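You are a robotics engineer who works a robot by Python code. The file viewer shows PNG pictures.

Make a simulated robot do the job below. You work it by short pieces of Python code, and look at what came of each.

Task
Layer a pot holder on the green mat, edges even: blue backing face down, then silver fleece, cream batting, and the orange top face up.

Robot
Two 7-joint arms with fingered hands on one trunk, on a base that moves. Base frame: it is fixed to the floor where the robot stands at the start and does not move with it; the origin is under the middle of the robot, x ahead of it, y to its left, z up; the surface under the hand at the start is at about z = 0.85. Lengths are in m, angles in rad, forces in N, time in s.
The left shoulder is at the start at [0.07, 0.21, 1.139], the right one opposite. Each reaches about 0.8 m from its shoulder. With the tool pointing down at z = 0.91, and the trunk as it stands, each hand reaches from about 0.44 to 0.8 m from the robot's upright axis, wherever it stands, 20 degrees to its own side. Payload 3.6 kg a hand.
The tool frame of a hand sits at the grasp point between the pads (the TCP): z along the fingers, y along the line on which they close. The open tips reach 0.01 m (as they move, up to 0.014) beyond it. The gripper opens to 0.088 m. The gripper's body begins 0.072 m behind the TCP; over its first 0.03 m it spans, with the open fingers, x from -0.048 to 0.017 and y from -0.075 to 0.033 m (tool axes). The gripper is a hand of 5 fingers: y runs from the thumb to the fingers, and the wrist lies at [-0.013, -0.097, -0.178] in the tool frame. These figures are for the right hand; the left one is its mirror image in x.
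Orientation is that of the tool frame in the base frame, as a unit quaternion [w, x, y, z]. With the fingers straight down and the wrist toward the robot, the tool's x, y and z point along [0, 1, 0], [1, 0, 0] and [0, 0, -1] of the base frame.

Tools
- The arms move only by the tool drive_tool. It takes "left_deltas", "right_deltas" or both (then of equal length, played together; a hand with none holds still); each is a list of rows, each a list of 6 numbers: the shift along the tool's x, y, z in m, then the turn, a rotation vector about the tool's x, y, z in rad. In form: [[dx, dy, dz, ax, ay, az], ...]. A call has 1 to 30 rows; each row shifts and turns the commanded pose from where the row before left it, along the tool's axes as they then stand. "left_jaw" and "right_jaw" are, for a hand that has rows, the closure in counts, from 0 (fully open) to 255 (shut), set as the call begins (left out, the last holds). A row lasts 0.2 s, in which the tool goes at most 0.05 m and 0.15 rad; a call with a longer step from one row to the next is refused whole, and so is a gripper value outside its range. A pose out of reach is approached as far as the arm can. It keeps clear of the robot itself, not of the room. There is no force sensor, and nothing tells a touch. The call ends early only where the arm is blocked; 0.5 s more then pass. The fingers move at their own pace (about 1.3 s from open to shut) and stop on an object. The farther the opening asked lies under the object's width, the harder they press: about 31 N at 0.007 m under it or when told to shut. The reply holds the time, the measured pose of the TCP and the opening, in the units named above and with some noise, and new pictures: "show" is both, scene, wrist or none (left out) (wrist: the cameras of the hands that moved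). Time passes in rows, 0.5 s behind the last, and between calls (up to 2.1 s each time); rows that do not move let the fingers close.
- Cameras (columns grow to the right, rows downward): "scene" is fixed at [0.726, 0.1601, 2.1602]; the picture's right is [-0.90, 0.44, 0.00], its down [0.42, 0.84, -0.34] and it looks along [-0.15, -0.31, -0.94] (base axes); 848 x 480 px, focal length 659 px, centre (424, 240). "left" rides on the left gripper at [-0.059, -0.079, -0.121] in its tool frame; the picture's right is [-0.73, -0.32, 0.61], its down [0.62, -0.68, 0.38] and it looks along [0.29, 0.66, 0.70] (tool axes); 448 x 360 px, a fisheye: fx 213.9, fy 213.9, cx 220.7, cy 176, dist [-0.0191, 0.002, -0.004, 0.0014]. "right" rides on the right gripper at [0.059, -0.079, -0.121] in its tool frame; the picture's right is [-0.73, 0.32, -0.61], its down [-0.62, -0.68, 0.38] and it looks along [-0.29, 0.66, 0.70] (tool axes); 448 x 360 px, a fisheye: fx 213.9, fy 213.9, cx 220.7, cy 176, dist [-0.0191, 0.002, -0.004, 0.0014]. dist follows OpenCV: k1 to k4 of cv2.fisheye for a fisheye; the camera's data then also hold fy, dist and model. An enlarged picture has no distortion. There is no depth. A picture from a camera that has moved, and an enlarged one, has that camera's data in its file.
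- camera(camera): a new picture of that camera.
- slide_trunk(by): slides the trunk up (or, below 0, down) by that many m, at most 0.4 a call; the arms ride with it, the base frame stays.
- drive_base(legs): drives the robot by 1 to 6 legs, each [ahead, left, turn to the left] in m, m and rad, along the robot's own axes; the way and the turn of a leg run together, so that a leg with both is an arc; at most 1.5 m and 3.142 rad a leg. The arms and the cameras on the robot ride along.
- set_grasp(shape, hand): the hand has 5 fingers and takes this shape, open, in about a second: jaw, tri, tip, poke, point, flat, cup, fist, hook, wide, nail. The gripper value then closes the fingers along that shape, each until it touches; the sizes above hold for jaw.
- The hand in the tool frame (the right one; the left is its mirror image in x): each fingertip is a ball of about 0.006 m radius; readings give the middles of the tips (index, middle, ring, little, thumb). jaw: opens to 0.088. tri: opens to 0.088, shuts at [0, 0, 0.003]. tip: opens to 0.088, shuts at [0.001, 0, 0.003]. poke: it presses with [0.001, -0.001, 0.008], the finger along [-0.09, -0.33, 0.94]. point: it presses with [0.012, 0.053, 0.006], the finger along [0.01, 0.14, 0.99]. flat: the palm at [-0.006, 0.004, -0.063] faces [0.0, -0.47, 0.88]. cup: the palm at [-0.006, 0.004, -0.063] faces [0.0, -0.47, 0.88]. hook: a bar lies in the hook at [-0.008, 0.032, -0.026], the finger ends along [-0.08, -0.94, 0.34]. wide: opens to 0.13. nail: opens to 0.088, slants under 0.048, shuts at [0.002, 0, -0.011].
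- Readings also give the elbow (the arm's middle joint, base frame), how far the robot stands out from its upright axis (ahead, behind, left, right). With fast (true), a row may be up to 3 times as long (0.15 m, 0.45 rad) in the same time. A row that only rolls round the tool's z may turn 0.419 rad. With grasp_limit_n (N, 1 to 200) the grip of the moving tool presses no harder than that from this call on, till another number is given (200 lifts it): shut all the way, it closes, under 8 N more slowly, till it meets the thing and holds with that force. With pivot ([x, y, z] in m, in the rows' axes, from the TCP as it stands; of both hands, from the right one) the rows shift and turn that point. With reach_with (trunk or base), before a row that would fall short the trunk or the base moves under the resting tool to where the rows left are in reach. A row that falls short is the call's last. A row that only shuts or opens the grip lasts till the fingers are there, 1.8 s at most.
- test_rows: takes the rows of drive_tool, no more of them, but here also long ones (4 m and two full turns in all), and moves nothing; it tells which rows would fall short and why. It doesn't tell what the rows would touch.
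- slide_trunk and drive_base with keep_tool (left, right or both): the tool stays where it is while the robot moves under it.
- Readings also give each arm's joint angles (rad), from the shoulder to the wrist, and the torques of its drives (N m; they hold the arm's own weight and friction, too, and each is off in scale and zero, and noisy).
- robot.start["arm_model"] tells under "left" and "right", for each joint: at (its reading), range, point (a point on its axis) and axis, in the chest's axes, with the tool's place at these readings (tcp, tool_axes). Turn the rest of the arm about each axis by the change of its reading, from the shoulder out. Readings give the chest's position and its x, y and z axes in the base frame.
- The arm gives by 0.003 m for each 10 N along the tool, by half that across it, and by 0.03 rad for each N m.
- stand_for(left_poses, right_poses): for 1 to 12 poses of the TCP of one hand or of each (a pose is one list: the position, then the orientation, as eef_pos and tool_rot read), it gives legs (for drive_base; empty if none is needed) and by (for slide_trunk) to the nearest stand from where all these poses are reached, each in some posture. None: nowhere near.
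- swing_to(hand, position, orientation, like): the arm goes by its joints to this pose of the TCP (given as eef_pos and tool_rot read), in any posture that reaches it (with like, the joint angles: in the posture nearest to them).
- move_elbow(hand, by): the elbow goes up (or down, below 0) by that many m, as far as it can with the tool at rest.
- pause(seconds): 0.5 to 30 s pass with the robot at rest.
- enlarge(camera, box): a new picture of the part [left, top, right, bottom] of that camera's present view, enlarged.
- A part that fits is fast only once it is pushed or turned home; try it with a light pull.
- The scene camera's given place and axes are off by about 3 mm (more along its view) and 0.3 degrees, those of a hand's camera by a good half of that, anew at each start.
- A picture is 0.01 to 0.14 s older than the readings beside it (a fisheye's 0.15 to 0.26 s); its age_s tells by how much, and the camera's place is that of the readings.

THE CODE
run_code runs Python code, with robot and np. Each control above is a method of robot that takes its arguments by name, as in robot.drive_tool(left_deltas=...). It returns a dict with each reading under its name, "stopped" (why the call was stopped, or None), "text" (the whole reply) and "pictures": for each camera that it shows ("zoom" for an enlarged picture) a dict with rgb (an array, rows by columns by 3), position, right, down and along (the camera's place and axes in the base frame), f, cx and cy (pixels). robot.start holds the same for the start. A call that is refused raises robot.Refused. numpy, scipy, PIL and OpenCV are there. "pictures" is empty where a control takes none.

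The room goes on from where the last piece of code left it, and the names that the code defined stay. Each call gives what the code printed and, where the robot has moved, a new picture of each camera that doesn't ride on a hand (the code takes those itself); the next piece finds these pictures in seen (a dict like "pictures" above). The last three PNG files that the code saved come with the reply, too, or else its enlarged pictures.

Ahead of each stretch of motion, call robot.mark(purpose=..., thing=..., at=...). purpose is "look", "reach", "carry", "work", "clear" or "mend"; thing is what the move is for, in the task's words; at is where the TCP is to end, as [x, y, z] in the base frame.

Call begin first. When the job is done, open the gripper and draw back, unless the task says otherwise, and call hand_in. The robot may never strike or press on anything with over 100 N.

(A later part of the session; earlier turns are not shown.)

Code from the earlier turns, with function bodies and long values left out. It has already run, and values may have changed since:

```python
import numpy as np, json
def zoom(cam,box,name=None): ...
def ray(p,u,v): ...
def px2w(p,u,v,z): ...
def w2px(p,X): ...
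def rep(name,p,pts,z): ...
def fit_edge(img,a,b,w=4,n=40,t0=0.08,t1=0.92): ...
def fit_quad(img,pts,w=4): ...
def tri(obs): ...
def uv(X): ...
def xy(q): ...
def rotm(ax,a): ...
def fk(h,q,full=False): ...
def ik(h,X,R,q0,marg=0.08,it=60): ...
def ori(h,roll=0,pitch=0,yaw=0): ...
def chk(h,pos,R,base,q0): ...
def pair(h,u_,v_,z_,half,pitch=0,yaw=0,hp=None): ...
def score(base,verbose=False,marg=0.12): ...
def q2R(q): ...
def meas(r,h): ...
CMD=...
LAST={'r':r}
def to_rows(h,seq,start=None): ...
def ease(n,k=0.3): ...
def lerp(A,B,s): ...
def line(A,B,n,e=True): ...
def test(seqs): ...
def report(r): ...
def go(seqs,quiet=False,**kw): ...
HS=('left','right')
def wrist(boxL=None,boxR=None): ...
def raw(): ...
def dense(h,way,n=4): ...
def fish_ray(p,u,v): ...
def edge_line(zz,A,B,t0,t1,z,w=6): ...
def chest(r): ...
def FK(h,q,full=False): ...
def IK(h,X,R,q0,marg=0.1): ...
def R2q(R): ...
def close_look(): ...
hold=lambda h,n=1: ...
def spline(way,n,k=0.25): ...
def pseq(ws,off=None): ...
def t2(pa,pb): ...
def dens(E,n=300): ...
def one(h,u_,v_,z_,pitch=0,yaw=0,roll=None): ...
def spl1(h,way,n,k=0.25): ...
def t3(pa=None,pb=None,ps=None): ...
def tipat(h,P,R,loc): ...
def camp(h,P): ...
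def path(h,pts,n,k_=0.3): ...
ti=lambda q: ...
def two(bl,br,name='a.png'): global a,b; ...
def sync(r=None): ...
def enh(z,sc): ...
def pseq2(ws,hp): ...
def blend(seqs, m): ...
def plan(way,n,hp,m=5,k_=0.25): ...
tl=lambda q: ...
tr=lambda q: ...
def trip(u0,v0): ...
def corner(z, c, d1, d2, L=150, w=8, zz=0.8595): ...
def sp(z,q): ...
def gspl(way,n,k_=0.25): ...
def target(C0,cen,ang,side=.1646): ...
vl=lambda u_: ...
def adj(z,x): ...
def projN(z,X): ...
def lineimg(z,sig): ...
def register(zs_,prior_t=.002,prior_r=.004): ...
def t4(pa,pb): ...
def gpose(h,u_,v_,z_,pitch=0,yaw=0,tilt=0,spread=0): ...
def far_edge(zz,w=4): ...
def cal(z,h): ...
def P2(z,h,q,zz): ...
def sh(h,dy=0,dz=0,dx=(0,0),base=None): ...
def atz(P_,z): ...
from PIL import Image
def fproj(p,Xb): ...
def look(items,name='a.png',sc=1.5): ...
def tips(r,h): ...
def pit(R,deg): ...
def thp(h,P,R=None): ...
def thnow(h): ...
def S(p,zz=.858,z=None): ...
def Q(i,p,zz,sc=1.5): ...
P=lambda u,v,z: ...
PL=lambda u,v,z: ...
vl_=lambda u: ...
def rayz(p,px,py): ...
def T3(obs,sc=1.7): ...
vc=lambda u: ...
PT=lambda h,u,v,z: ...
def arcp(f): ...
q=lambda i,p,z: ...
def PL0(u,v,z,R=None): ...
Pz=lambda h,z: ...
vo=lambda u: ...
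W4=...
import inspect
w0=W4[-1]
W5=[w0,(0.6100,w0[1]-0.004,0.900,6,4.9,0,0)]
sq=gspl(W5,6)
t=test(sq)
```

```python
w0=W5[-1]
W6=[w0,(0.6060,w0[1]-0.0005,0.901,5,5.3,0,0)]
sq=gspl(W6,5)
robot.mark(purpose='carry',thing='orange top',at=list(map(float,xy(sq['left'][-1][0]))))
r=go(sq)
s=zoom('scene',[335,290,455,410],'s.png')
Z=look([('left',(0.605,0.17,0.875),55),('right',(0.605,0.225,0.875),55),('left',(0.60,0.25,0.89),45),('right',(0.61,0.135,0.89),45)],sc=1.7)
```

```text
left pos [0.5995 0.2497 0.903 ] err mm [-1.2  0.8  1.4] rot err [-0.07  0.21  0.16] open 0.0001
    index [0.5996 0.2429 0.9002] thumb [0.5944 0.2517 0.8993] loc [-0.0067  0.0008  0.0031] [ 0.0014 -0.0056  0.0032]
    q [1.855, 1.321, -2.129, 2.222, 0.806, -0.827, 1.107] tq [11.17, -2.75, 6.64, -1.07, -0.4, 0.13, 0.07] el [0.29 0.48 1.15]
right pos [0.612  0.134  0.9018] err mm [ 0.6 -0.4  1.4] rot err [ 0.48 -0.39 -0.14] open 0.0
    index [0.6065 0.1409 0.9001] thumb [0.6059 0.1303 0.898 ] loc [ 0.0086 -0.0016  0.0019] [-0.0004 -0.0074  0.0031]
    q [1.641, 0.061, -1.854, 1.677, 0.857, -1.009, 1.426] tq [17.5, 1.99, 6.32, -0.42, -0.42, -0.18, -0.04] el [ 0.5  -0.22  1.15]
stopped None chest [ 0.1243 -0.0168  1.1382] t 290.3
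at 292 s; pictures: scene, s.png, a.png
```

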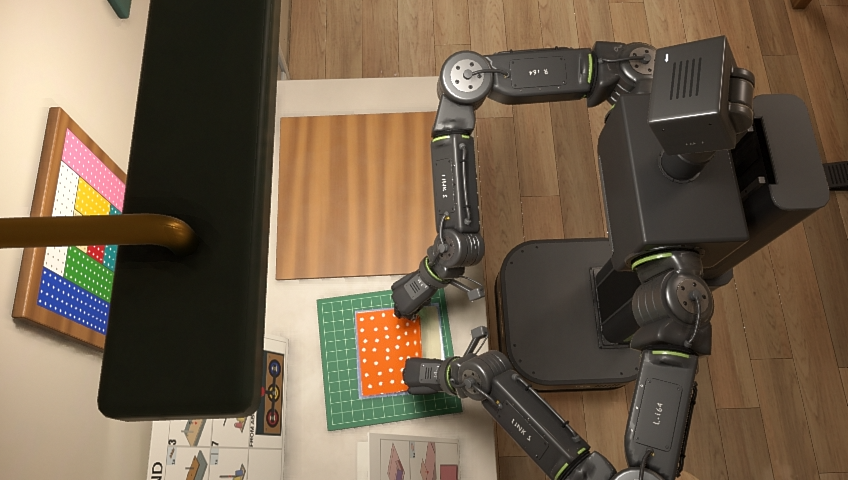

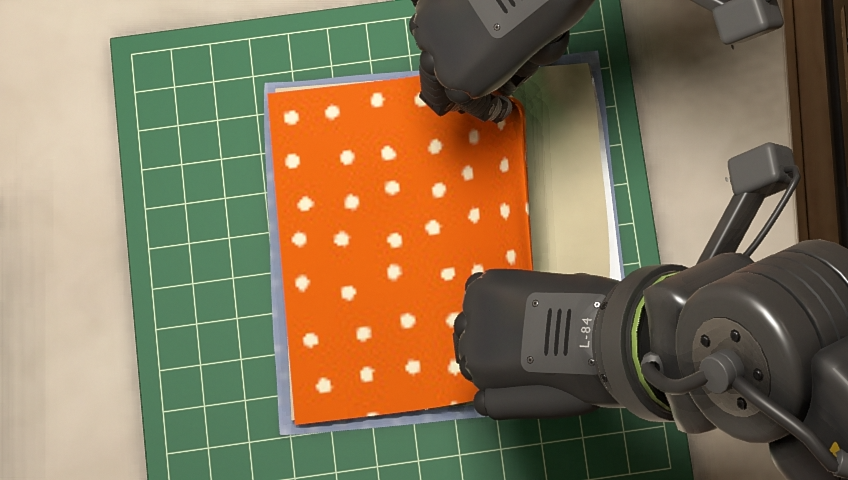

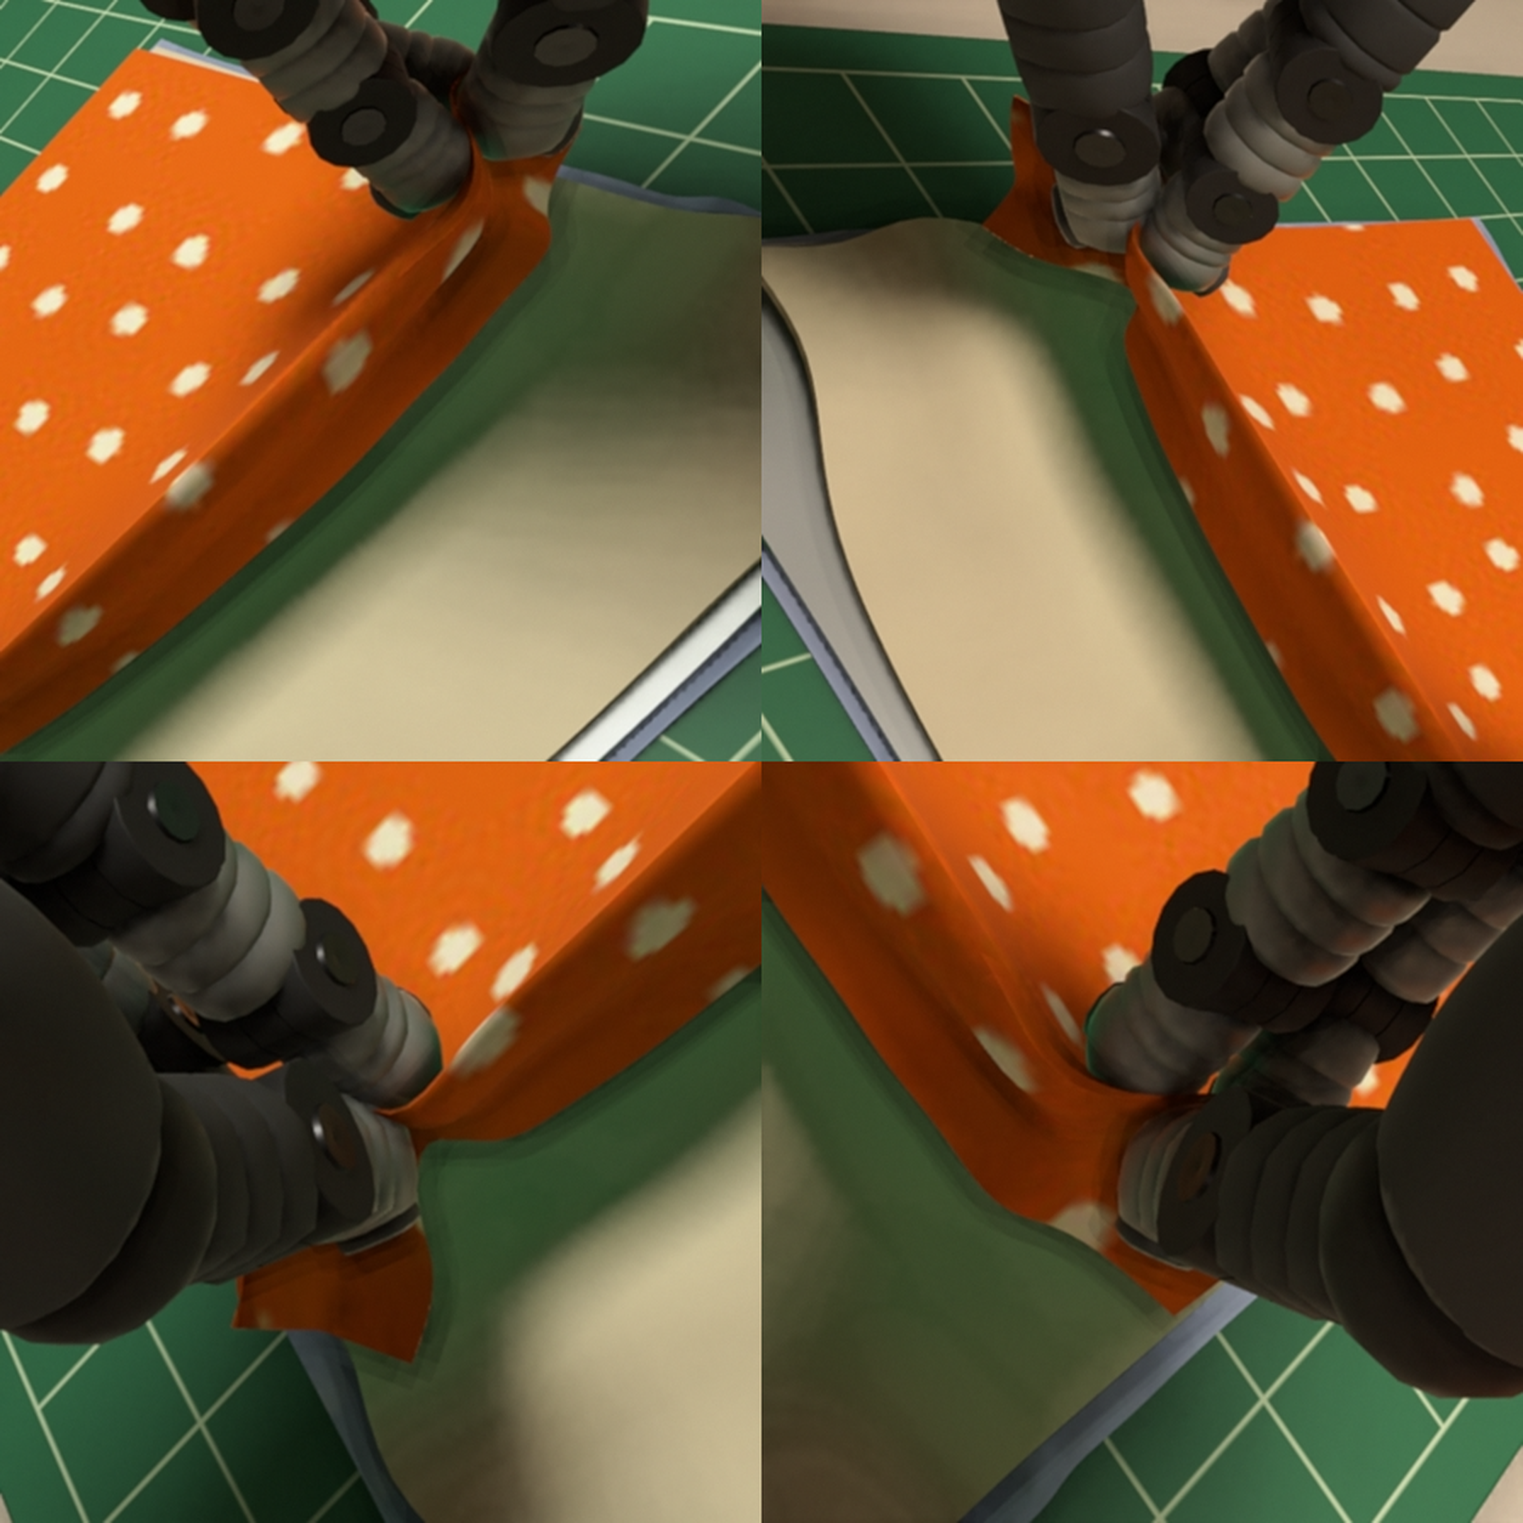

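```python
print(S((269,94),.862),S((295,425),.862))
# flap edge dot seen in both cameras
print(T3([(0,(279,533)),(1,(1274,655))]),T3([(0,(125,662)),(1,(1187,492))]))
print('ridge dots',T3([(0,(347,362)),(1,(1395,715))]),T3([(0,(190,483)),(1,(1314,545))]),T3([(0,(78,624)),(1,(1215,430))]))
print('slope dots',T3([(0,(259,368)),(1,(1391,615))]),T3([(0,(169,465)),(1,(1308,487))]),T3([(0,(50,581)),(1,(1257,412))]))
s2=zoom('scene',[350,300,400,330],'s2.png');s3=zoom('scene',[350,375,400,405],'s3.png')
```

```text
[0.7225 0.1197 0.862 ] [0.7116 0.2835 0.862 ]
(array([0.5958, 0.1871, 0.8715]), [0.5, 0.5]) (array([0.5965, 0.2167, 0.8718]), [0.4, 0.4])
ridge dots (array([0.5957, 0.167 , 0.8912]), [0.3, 0.3]) (array([0.5954, 0.1927, 0.8952]), [0.2, 0.2]) (array([0.5956, 0.2171, 0.8882]), [0.2, 0.2])
slope dots (array([0.5952, 0.1771, 0.9029]), [0.1, 0.1]) (array([0.5889, 0.1944, 0.9092]), [0.1, 0.1]) (array([0.5995, 0.2155, 0.8941]), [0.2, 0.2])
at 293 s; pictures: s2.png, s3.png
```

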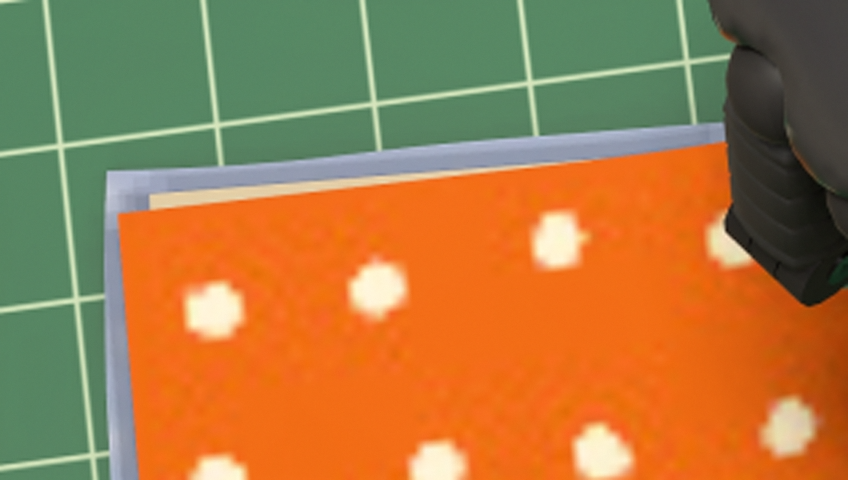

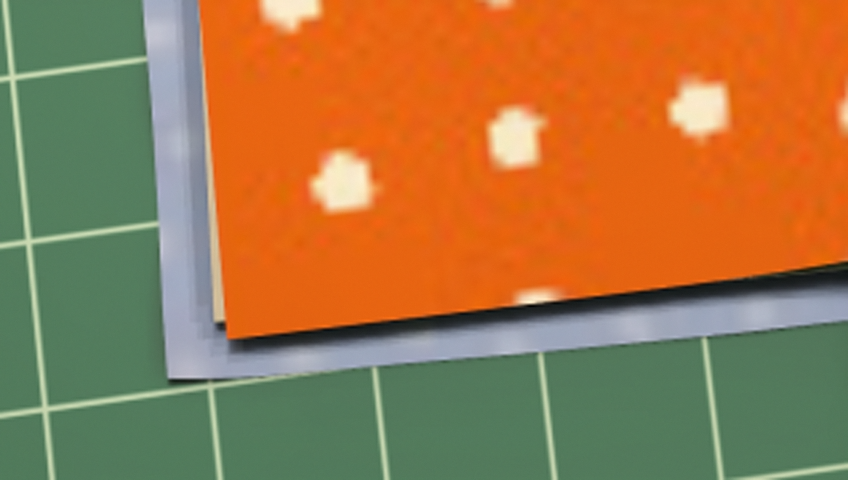

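```python
w0=W6[-1]
for p in (-10,-20,-30,-40):
    W=[w0,(w0[0]+0.003,w0[1]+0.0005,w0[2],p,4.4,0,0)]
    sq=gspl(W,10)
    t=test(sq);print(p,'every row' in t['text'],'\n')
am=robot.start['arm_model']
for h in HS: print(h,[np.round(j['range'],2).tolist() for j in am[h]['joints']] if 'joints' in am[h] else am[h].keys())
```

```text
every row is in reach
left fingertips at the last pose, as now bent (base frame): [[0.65, -0.021, 0.899], [0.659, -0.005, 0.897], [0.673, 0.004, 0.954], [0.678, 0.013, 0.959], [0.649, -0.011, 0.9]]
right fingertips at the last pose, as now bent (base frame): [[0.613, -0.115, 0.902], [0.618, -0.128, 0.898], [0.622, -0.152, 0.954], [0.622, -0.163, 0.956], [0.607, -0.124, 0.901]]
-10 True 

every row is in reach
left fingertips at the last pose, as now bent (base frame): [[0.65, -0.021, 0.899], [0.658, -0.005, 0.897], [0.681, 0.001, 0.951], [0.687, 0.01, 0.955], [0.648, -0.01, 0.901]]
right fingertips at the last pose, as now bent (base frame): [[0.613, -0.115, 0.903], [0.617, -0.128, 0.898], [0.63, -0.155, 0.95], [0.631, -0.166, 0.952], [0.607, -0.124, 0.902]]
-20 True 

every row is in reach
left fingertips at the last pose, as now bent (base frame): [[0.65, -0.021, 0.9], [0.657, -0.005, 0.897], [0.689, -0.002, 0.947], [0.696, 0.007, 0.95], [0.648, -0.01, 0.902]]
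right fingertips at the last pose, as now bent (base frame): [[0.613, -0.115, 0.904], [0.616, -0.127, 0.897], [0.637, -0.158, 0.946], [0.638, -0.168, 0.947], [0.607, -0.124, 0.904]]
-30 True 

every row is in reach
left fingertips at the last pose, as now bent (base frame): [[0.649, -0.021, 0.9], [0.656, -0.004, 0.897], [0.696, -0.004, 0.941], [0.703, 0.004, 0.944], [0.648, -0.01, 0.903]]
right fingertips at the last pose, as now bent (base frame): [[0.614, -0.115, 0.905], [0.615, -0.127, 0.897], [0.644, -0.16, 0.939], [0.645, -0.17, 0.94], [0.607, -0.124, 0.905]]
-40 True 

left dict_keys(['at', 'range', 'point', 'axis', 'slides', 'tcp', 'tool_axes'])
right dict_keys(['at', 'range', 'point', 'axis', 'slides', 'tcp', 'tool_axes'])
at 293 s; pictures: scene
```

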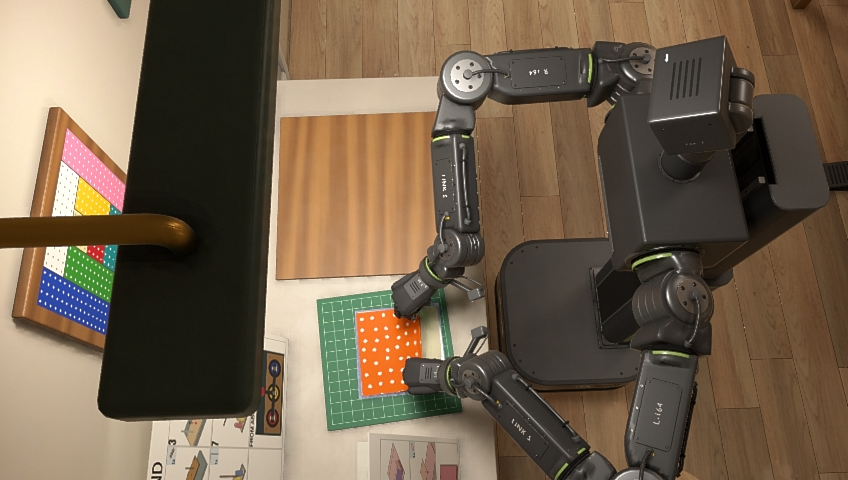

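```python
for p in (5,-15,-25,-35):
    for h in HS:
        X,R=gpose(h,0.609,W6[-1][1],0.901,p,4.4)
        sg=1 if h=='left' else -1
        print(p,h,'wrist',np.round(X+R@np.array([0.013*sg,-0.097,-0.178]),3),'cam',np.round(X+R@np.array([-0.059*sg,-0.079,-0.121]),3))
print({h:np.round(uv(LAST['r'][h+'_elbow']),3) for h in HS})
pr=robot.camera(camera='right')['pictures']['right'];pl=robot.camera(camera='left')['pictures']['left']
Image.fromarray(np.hstack([pl['rgb'],pr['rgb']])).resize((1792,720),Image.LANCZOS).save('a.png')
s4=zoom('scene',[340,340,620,480],'s4.png')
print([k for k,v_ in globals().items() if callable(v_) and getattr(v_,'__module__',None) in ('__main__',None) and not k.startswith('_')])
```

```text
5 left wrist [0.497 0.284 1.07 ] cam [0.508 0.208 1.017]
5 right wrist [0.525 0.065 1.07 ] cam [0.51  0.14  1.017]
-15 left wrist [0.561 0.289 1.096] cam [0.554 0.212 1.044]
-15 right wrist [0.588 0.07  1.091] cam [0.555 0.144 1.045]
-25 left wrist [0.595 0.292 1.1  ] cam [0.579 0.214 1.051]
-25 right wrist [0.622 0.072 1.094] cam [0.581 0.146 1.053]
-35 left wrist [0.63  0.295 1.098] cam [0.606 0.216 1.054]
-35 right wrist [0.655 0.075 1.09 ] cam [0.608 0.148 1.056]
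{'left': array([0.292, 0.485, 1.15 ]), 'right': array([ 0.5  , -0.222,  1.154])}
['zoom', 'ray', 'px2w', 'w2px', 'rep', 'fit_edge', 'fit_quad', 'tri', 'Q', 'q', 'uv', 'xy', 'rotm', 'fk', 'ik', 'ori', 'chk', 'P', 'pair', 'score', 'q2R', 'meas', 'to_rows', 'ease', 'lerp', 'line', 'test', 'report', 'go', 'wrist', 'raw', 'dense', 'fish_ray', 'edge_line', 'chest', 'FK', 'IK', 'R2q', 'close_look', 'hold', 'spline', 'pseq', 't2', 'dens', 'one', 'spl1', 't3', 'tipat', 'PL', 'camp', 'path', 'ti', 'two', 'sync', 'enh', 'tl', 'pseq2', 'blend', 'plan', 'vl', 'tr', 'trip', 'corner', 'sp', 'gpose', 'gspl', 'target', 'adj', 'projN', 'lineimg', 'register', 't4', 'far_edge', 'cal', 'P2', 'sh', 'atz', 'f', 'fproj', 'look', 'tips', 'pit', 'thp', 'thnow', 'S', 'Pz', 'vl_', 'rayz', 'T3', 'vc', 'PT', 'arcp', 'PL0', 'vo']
at 293 s; pictures: a.png, s4.png
```

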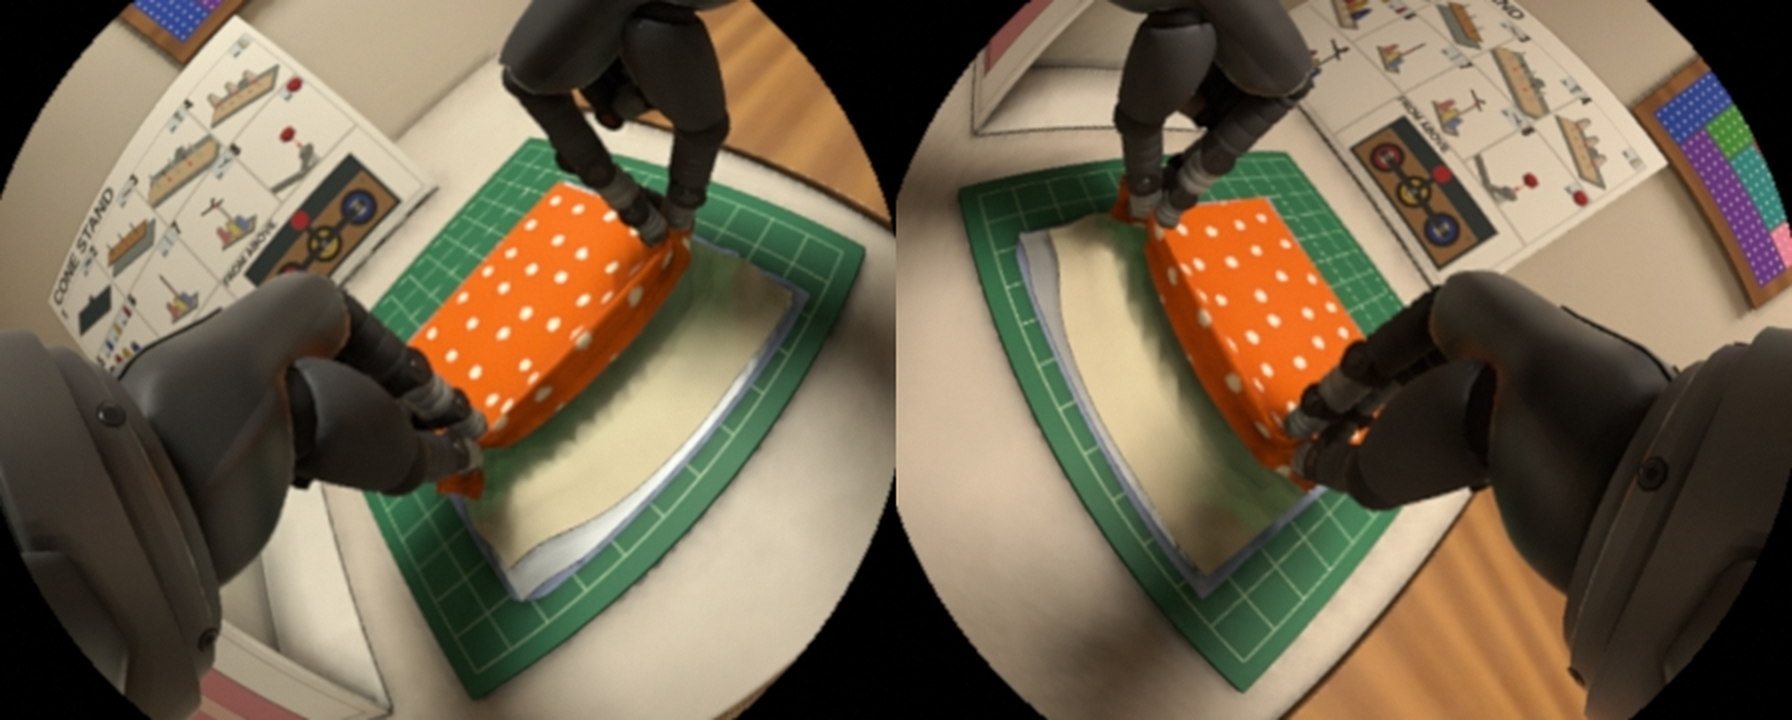

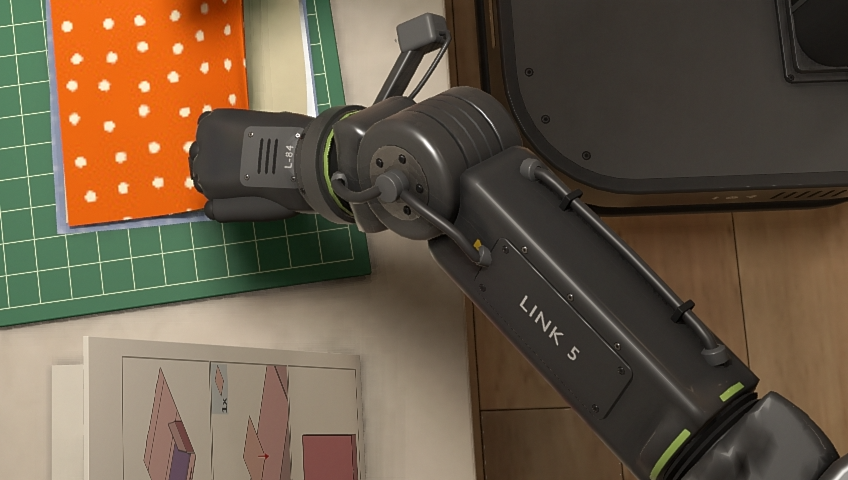

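```python
w0=W6[-1]
W7=[w0,(w0[0]+0.0035,w0[1]+0.0008,w0[2],-30,4.4,0,0)]
sq=gspl(W7,11)
robot.mark(purpose='carry',thing='orange top',at=list(map(float,xy(sq['left'][-1][0]))))
r=go(sq)
s=zoom('scene',[335,290,455,410],'s.png')
Z=look([('left',(0.60,0.17,0.875),55),('right',(0.60,0.225,0.875),55),('left',(0.60,0.25,0.89),45),('right',(0.61,0.135,0.89),45)],sc=1.7)
```

```text
left pos [0.6043 0.25   0.9003] err mm [-1.1  0.1 -1.3] rot err [-0.28  0.19  0.26] open 0.0001
    index [0.6037 0.2415 0.8983] thumb [0.5985 0.2501 0.9006] loc [-0.0081  0.0018  0.0028] [-0.0005 -0.0051  0.0027]
    q [1.848, 1.035, -2.059, 1.733, 1.747, -1.112, 0.545] tq [16.36, -2.32, 6.78, -1.84, -0.24, 0.18, 0.04] el [0.37 0.44 1.17]
right pos [0.613  0.1349 0.903 ] err mm [-0.6 -0.2  2.6] rot err [ 0.2  -0.   -0.05] open 0.0
    index [0.6075 0.1418 0.9044] thumb [0.6059 0.1312 0.9036] loc [ 0.0086 -0.0016  0.0019] [-0.0004 -0.0074  0.0031]
    q [1.522, -0.052, -1.642, 1.124, 1.644, -1.187, 0.763] tq [18.54, 1.26, 5.35, -0.1, -0.19, -0.05, -0.05] el [ 0.49 -0.18  1.12]
stopped None chest [ 0.1248 -0.0167  1.1382] t 295.5
at 297 s; pictures: scene, s.png, a.png
```

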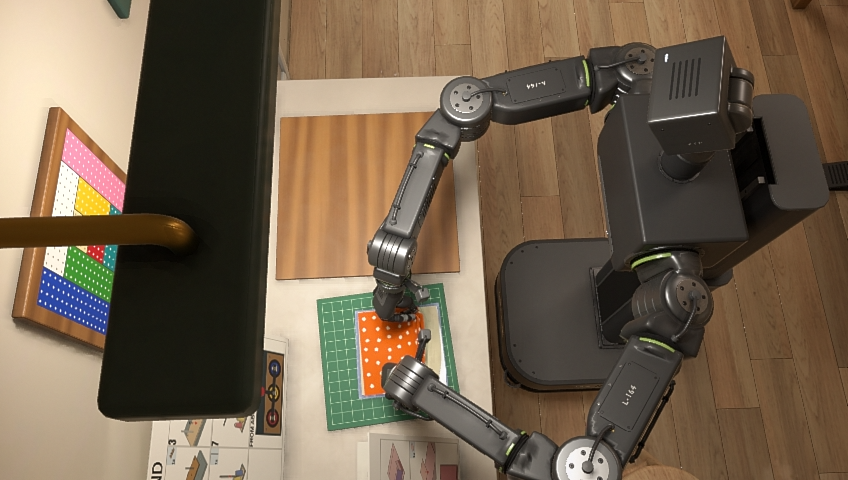

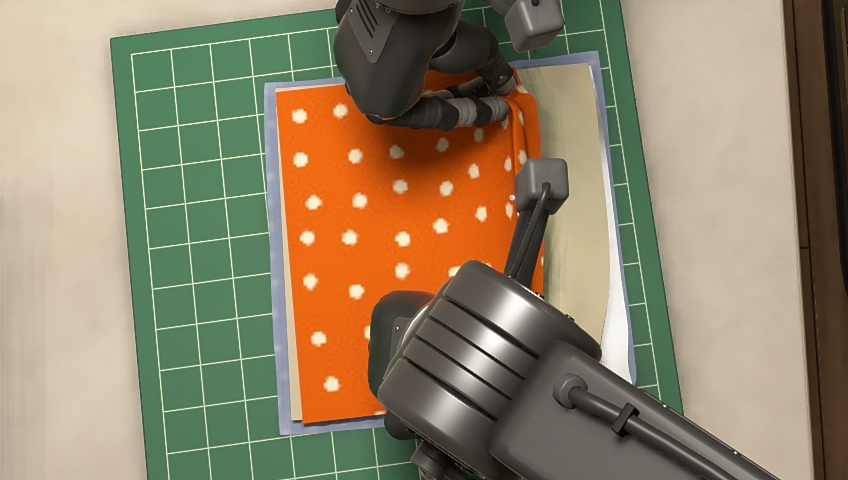

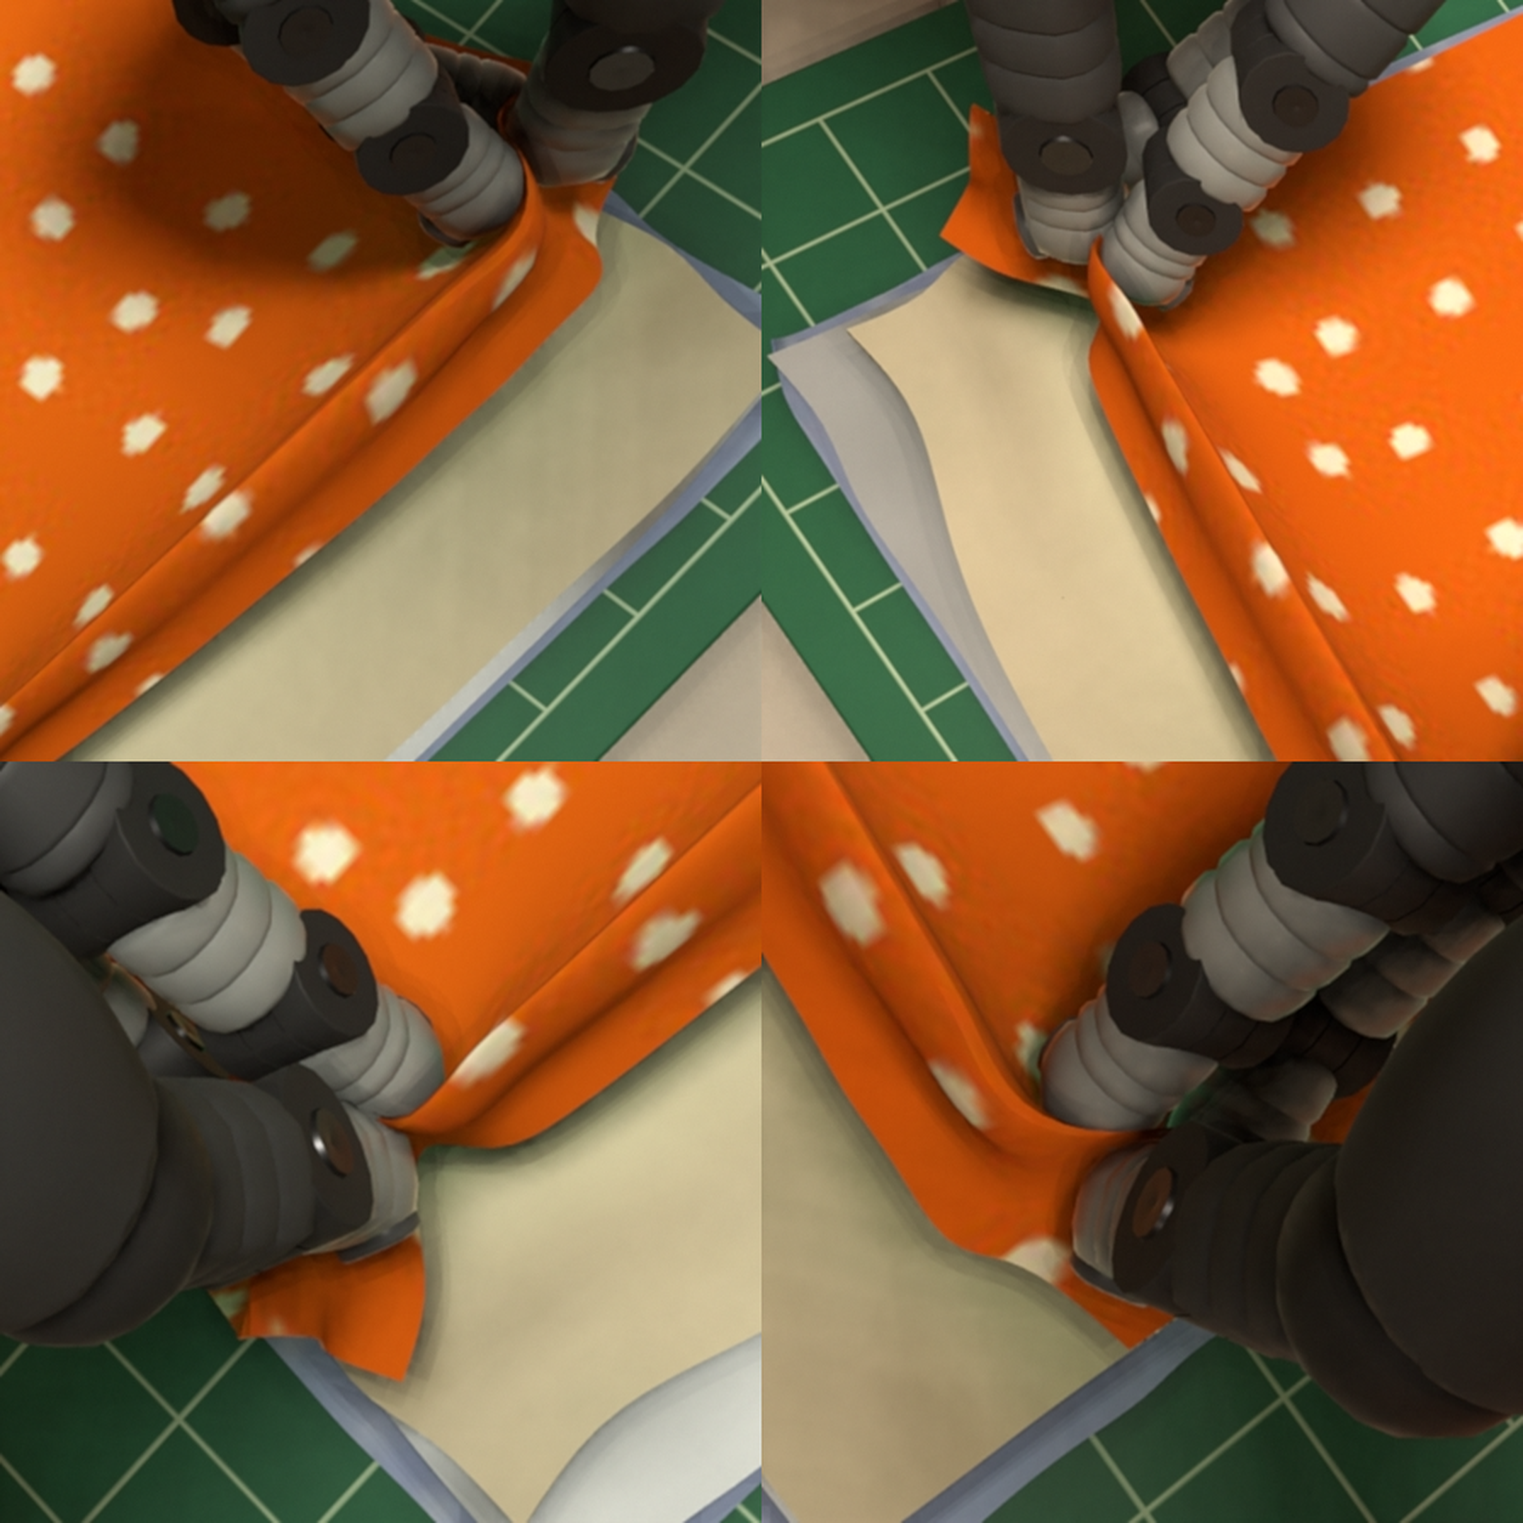

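```python
print(S((277,92),.862),S((303,423),.862))
print('edge',T3([(0,(307,555)),(1,(1236,677))]),T3([(0,(150,684)),(1,(1153,508))]))
print('ridge dots',T3([(0,(391,390)),(1,(1347,742))]),T3([(0,(226,514)),(1,(1270,568))]),T3([(0,(108,652)),(1,(1175,445))]))
print('slope dots',T3([(0,(328,374)),(1,(1395,724))]),T3([(0,(204,487)),(1,(1328,598))]),T3([(0,(95,605)),(1,(1240,470))]))
print('slope dots2',T3([(0,(229,326)),(1,(1496,694))]),T3([(0,(143,433)),(1,(1415,593))]),T3([(0,(22,556)),(1,(1329,459))]))
print('slope dots3',T3([(0,(41,377)),(1,(1506,538))]))
print('NL corner',T3([(2,(404,1380)),(1,(941,236))]))
```

```text
[0.7184 0.1188 0.862 ] [0.7077 0.2827 0.862 ]
edge (array([0.5855, 0.1868, 0.8811]), [0.2, 0.2]) (array([0.5868, 0.216 , 0.8804]), [0.3, 0.3])
ridge dots (array([0.5947, 0.1677, 0.8998]), [0.3, 0.3]) (array([0.5971, 0.1935, 0.9006]), [0.3, 0.3]) (array([0.5942, 0.2172, 0.8951]), [0.3, 0.3])
slope dots (array([0.6021, 0.1681, 0.8884]), [0.1, 0.1]) (array([0.6027, 0.1905, 0.8838]), [0.4, 0.4]) (array([0.6006, 0.2139, 0.8849]), [0.4, 0.4])
slope dots2 (array([0.6197, 0.167 , 0.868 ]), [0.3, 0.3]) (array([0.6165, 0.1886, 0.8675]), [0.3, 0.3]) (array([0.6155, 0.2167, 0.8651]), [0.3, 0.3])
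slope dots3 (array([0.6374, 0.1923, 0.8564]), [0.0, 0.0])
NL corner (array([0.5795, 0.2656, 0.8857]), [0.3, 0.3])
at 297 s; pictures: none, as the robot has not moved
```

```python
w0=W7[-1]
W8=[w0,(w0[0]-0.0055,w0[1]+0.0003,0.885,-36,3.0,0,0)]
sq=gspl(W8,7)
t=test(sq);print('every row' in t['text'])
robot.mark(purpose='carry',thing='orange top',at=list(map(float,xy(sq['left'][-1][0]))))
r=go(sq)
s=zoom('scene',[335,290,455,410],'s.png')
Z=look([('left',(0.595,0.17,0.87),55),('right',(0.595,0.225,0.87),55),('left',(0.595,0.25,0.875),45),('right',(0.60,0.135,0.875),45)],sc=1.7)
```

```text
every row is in reach
left fingertips at the last pose, as now bent (base frame): [[0.647, -0.019, 0.883], [0.654, -0.002, 0.881], [0.691, -0.002, 0.928], [0.698, 0.007, 0.931], [0.646, -0.009, 0.886]]
right fingertips at the last pose, as now bent (base frame): [[0.608, -0.111, 0.888], [0.609, -0.124, 0.88], [0.635, -0.156, 0.926], [0.635, -0.167, 0.927], [0.601, -0.121, 0.888]]
True
left pos [0.6019 0.2506 0.8854] err mm [ 0.6  0.4 -0.1] rot err [-0.02  0.34 -0.  ] open 0.0001
    index [0.6009 0.2421 0.8835] thumb [0.5962 0.2508 0.8863] loc [-0.0081  0.0018  0.0028] [-0.0005 -0.0051  0.0027]
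    q [1.831, 0.969, -2.1, 1.639, 1.857, -1.152, 0.459] tq [16.19, -2.07, 6.4, -2.61, 0.0, 0.06, 0.01] el [0.38 0.43 1.17]
right pos [0.6052 0.135  0.8865] err mm [-1.4 -0.4  2. ] rot err [ 0.56 -0.4  -0.23] open 0.0
    index [0.6001 0.142  0.8884] thumb [0.5981 0.1314 0.8878] loc [ 0.0086 -0.0016  0.0019] [-0.0004 -0.0074  0.0031]
    q [1.499, -0.077, -1.667, 1.047, 1.742, -1.204, 0.731] tq [18.54, 0.86, 5.42, 0.01, -0.08, -0.06, -0.07] el [ 0.49 -0.18  1.11]
stopped None chest [ 0.1253 -0.0163  1.135 ] t 300.9
at 302 s; pictures: scene, s.png, a.png
```

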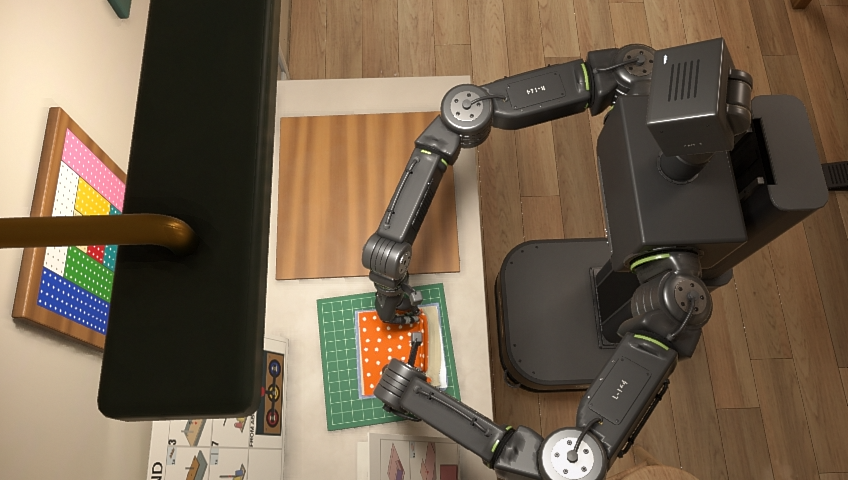

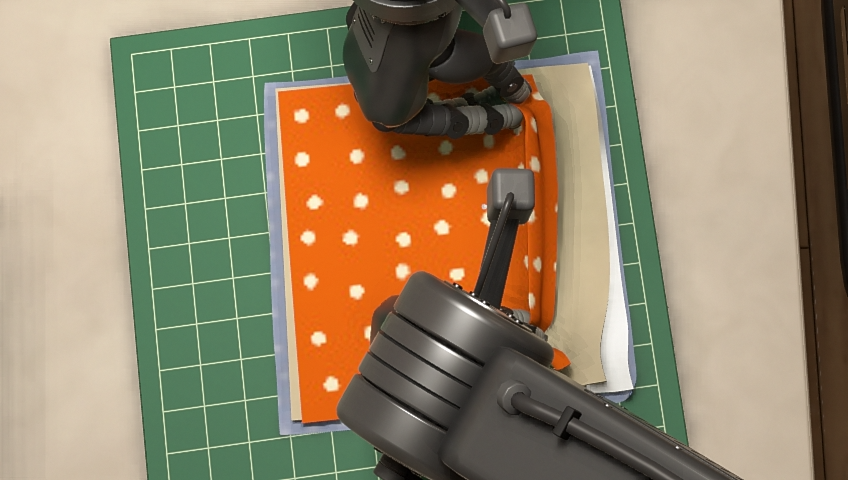

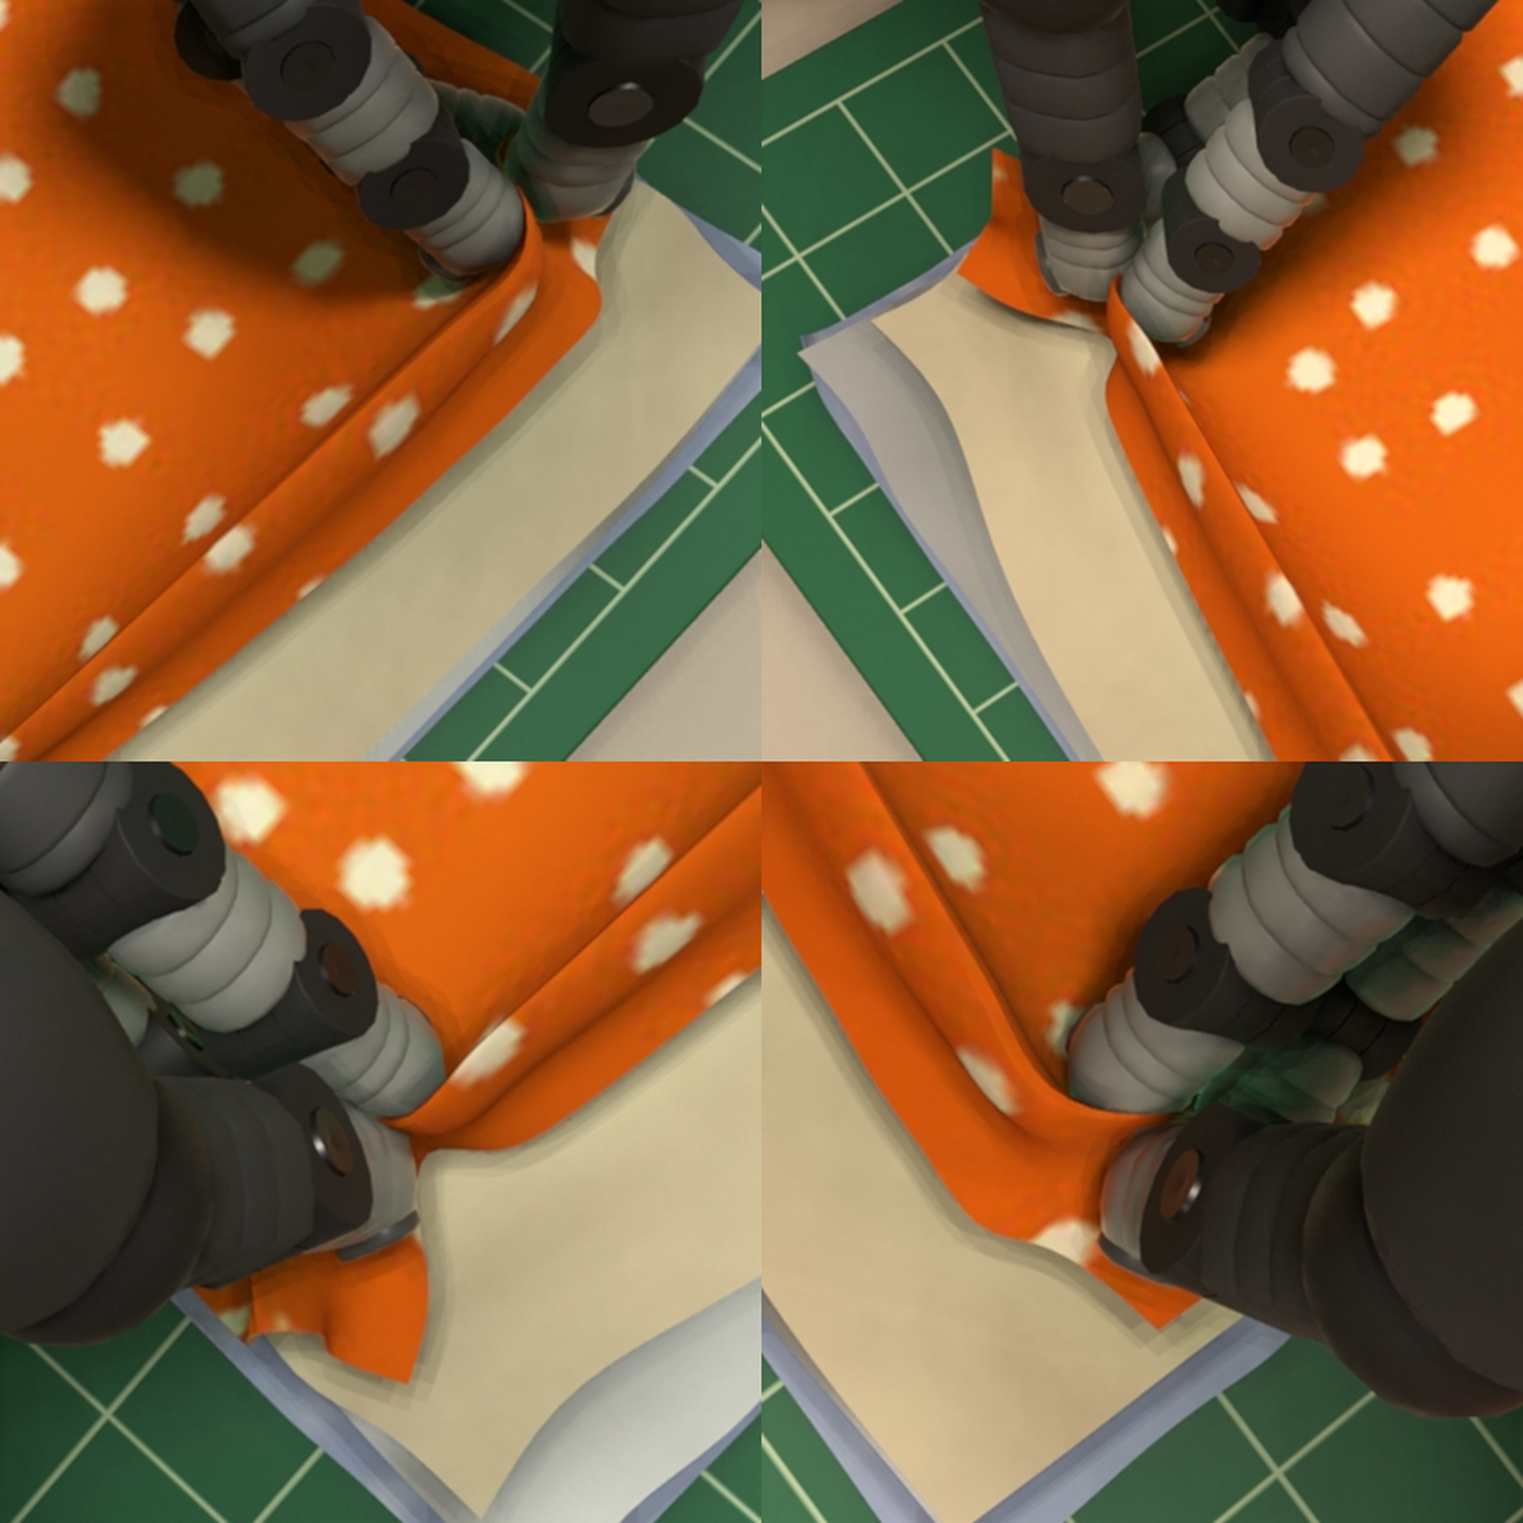

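```python
w0=W8[-1]
W9=[w0,(w0[0]-0.001,w0[1],0.897,-34,3.0,0,0),(0.600,w0[1],0.912,-18,3.0,0,0),(0.592,w0[1],0.922,4,3.0,0,0)]
sq=gspl(W9,10)
sq={h:[tuple(x.copy() for x in CMD[h])]+sq[h] for h in HS}
t=test(sq);print('every row' in t['text'])
robot.mark(purpose='clear',thing='orange top',at=list(map(float,xy(sq['left'][-1][0]))))
r=go(sq,left_jaw=195,right_jaw=195)
s=zoom('scene',[335,290,455,410],'s.png')
Z=look([('left',(0.585,0.15,0.865),60),('right',(0.585,0.24,0.865),60),('left',(0.585,0.24,0.865),60),('right',(0.585,0.15,0.865),60)],sc=1.7)
```

```text
every row is in reach
left fingertips at the last pose, as now bent (base frame): [[0.637, -0.015, 0.92], [0.646, 0.002, 0.918], [0.647, 0.016, 0.977], [0.652, 0.025, 0.981], [0.636, -0.004, 0.92]]
right fingertips at the last pose, as now bent (base frame): [[0.597, -0.107, 0.922], [0.602, -0.121, 0.919], [0.592, -0.14, 0.977], [0.592, -0.15, 0.981], [0.591, -0.116, 0.92]]
True
left pos [0.5884 0.2511 0.9236] err mm [-0.6  0.9  1. ] rot err [-0.19  0.09 -0.18] open 0.022
    index [0.6033 0.2402 0.9226] thumb [0.5706 0.254  0.9198] loc [-0.008   0.0165  0.0024] [-0.0002 -0.0182  0.0026]
    q [1.937, 1.377, -2.119, 2.26, 0.955, -0.855, 0.958] tq [9.39, -3.3, 6.72, -0.77, -0.21, 0.53, 0.06] el [0.28 0.49 1.15]
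right pos [0.5954 0.135  0.9223] err mm [ 0.3 -0.4  0.9] rot err [ 0.21  0.03 -0.16] open 0.0214
    index [0.6067 0.1487 0.9202] thumb [0.5805 0.1272 0.9194] loc [0.007  0.0161 0.0035] [-0.0003 -0.017   0.0018]
    q [1.745, 0.042, -1.869, 1.731, 0.951, -1.038, 1.506] tq [17.19, 0.71, 6.88, -0.91, -0.38, -0.03, -0.02] el [ 0.49 -0.21  1.18]
stopped None chest [ 0.1253 -0.0172  1.1359] t 307.8
at 308 s; pictures: scene, s.png, a.png
```

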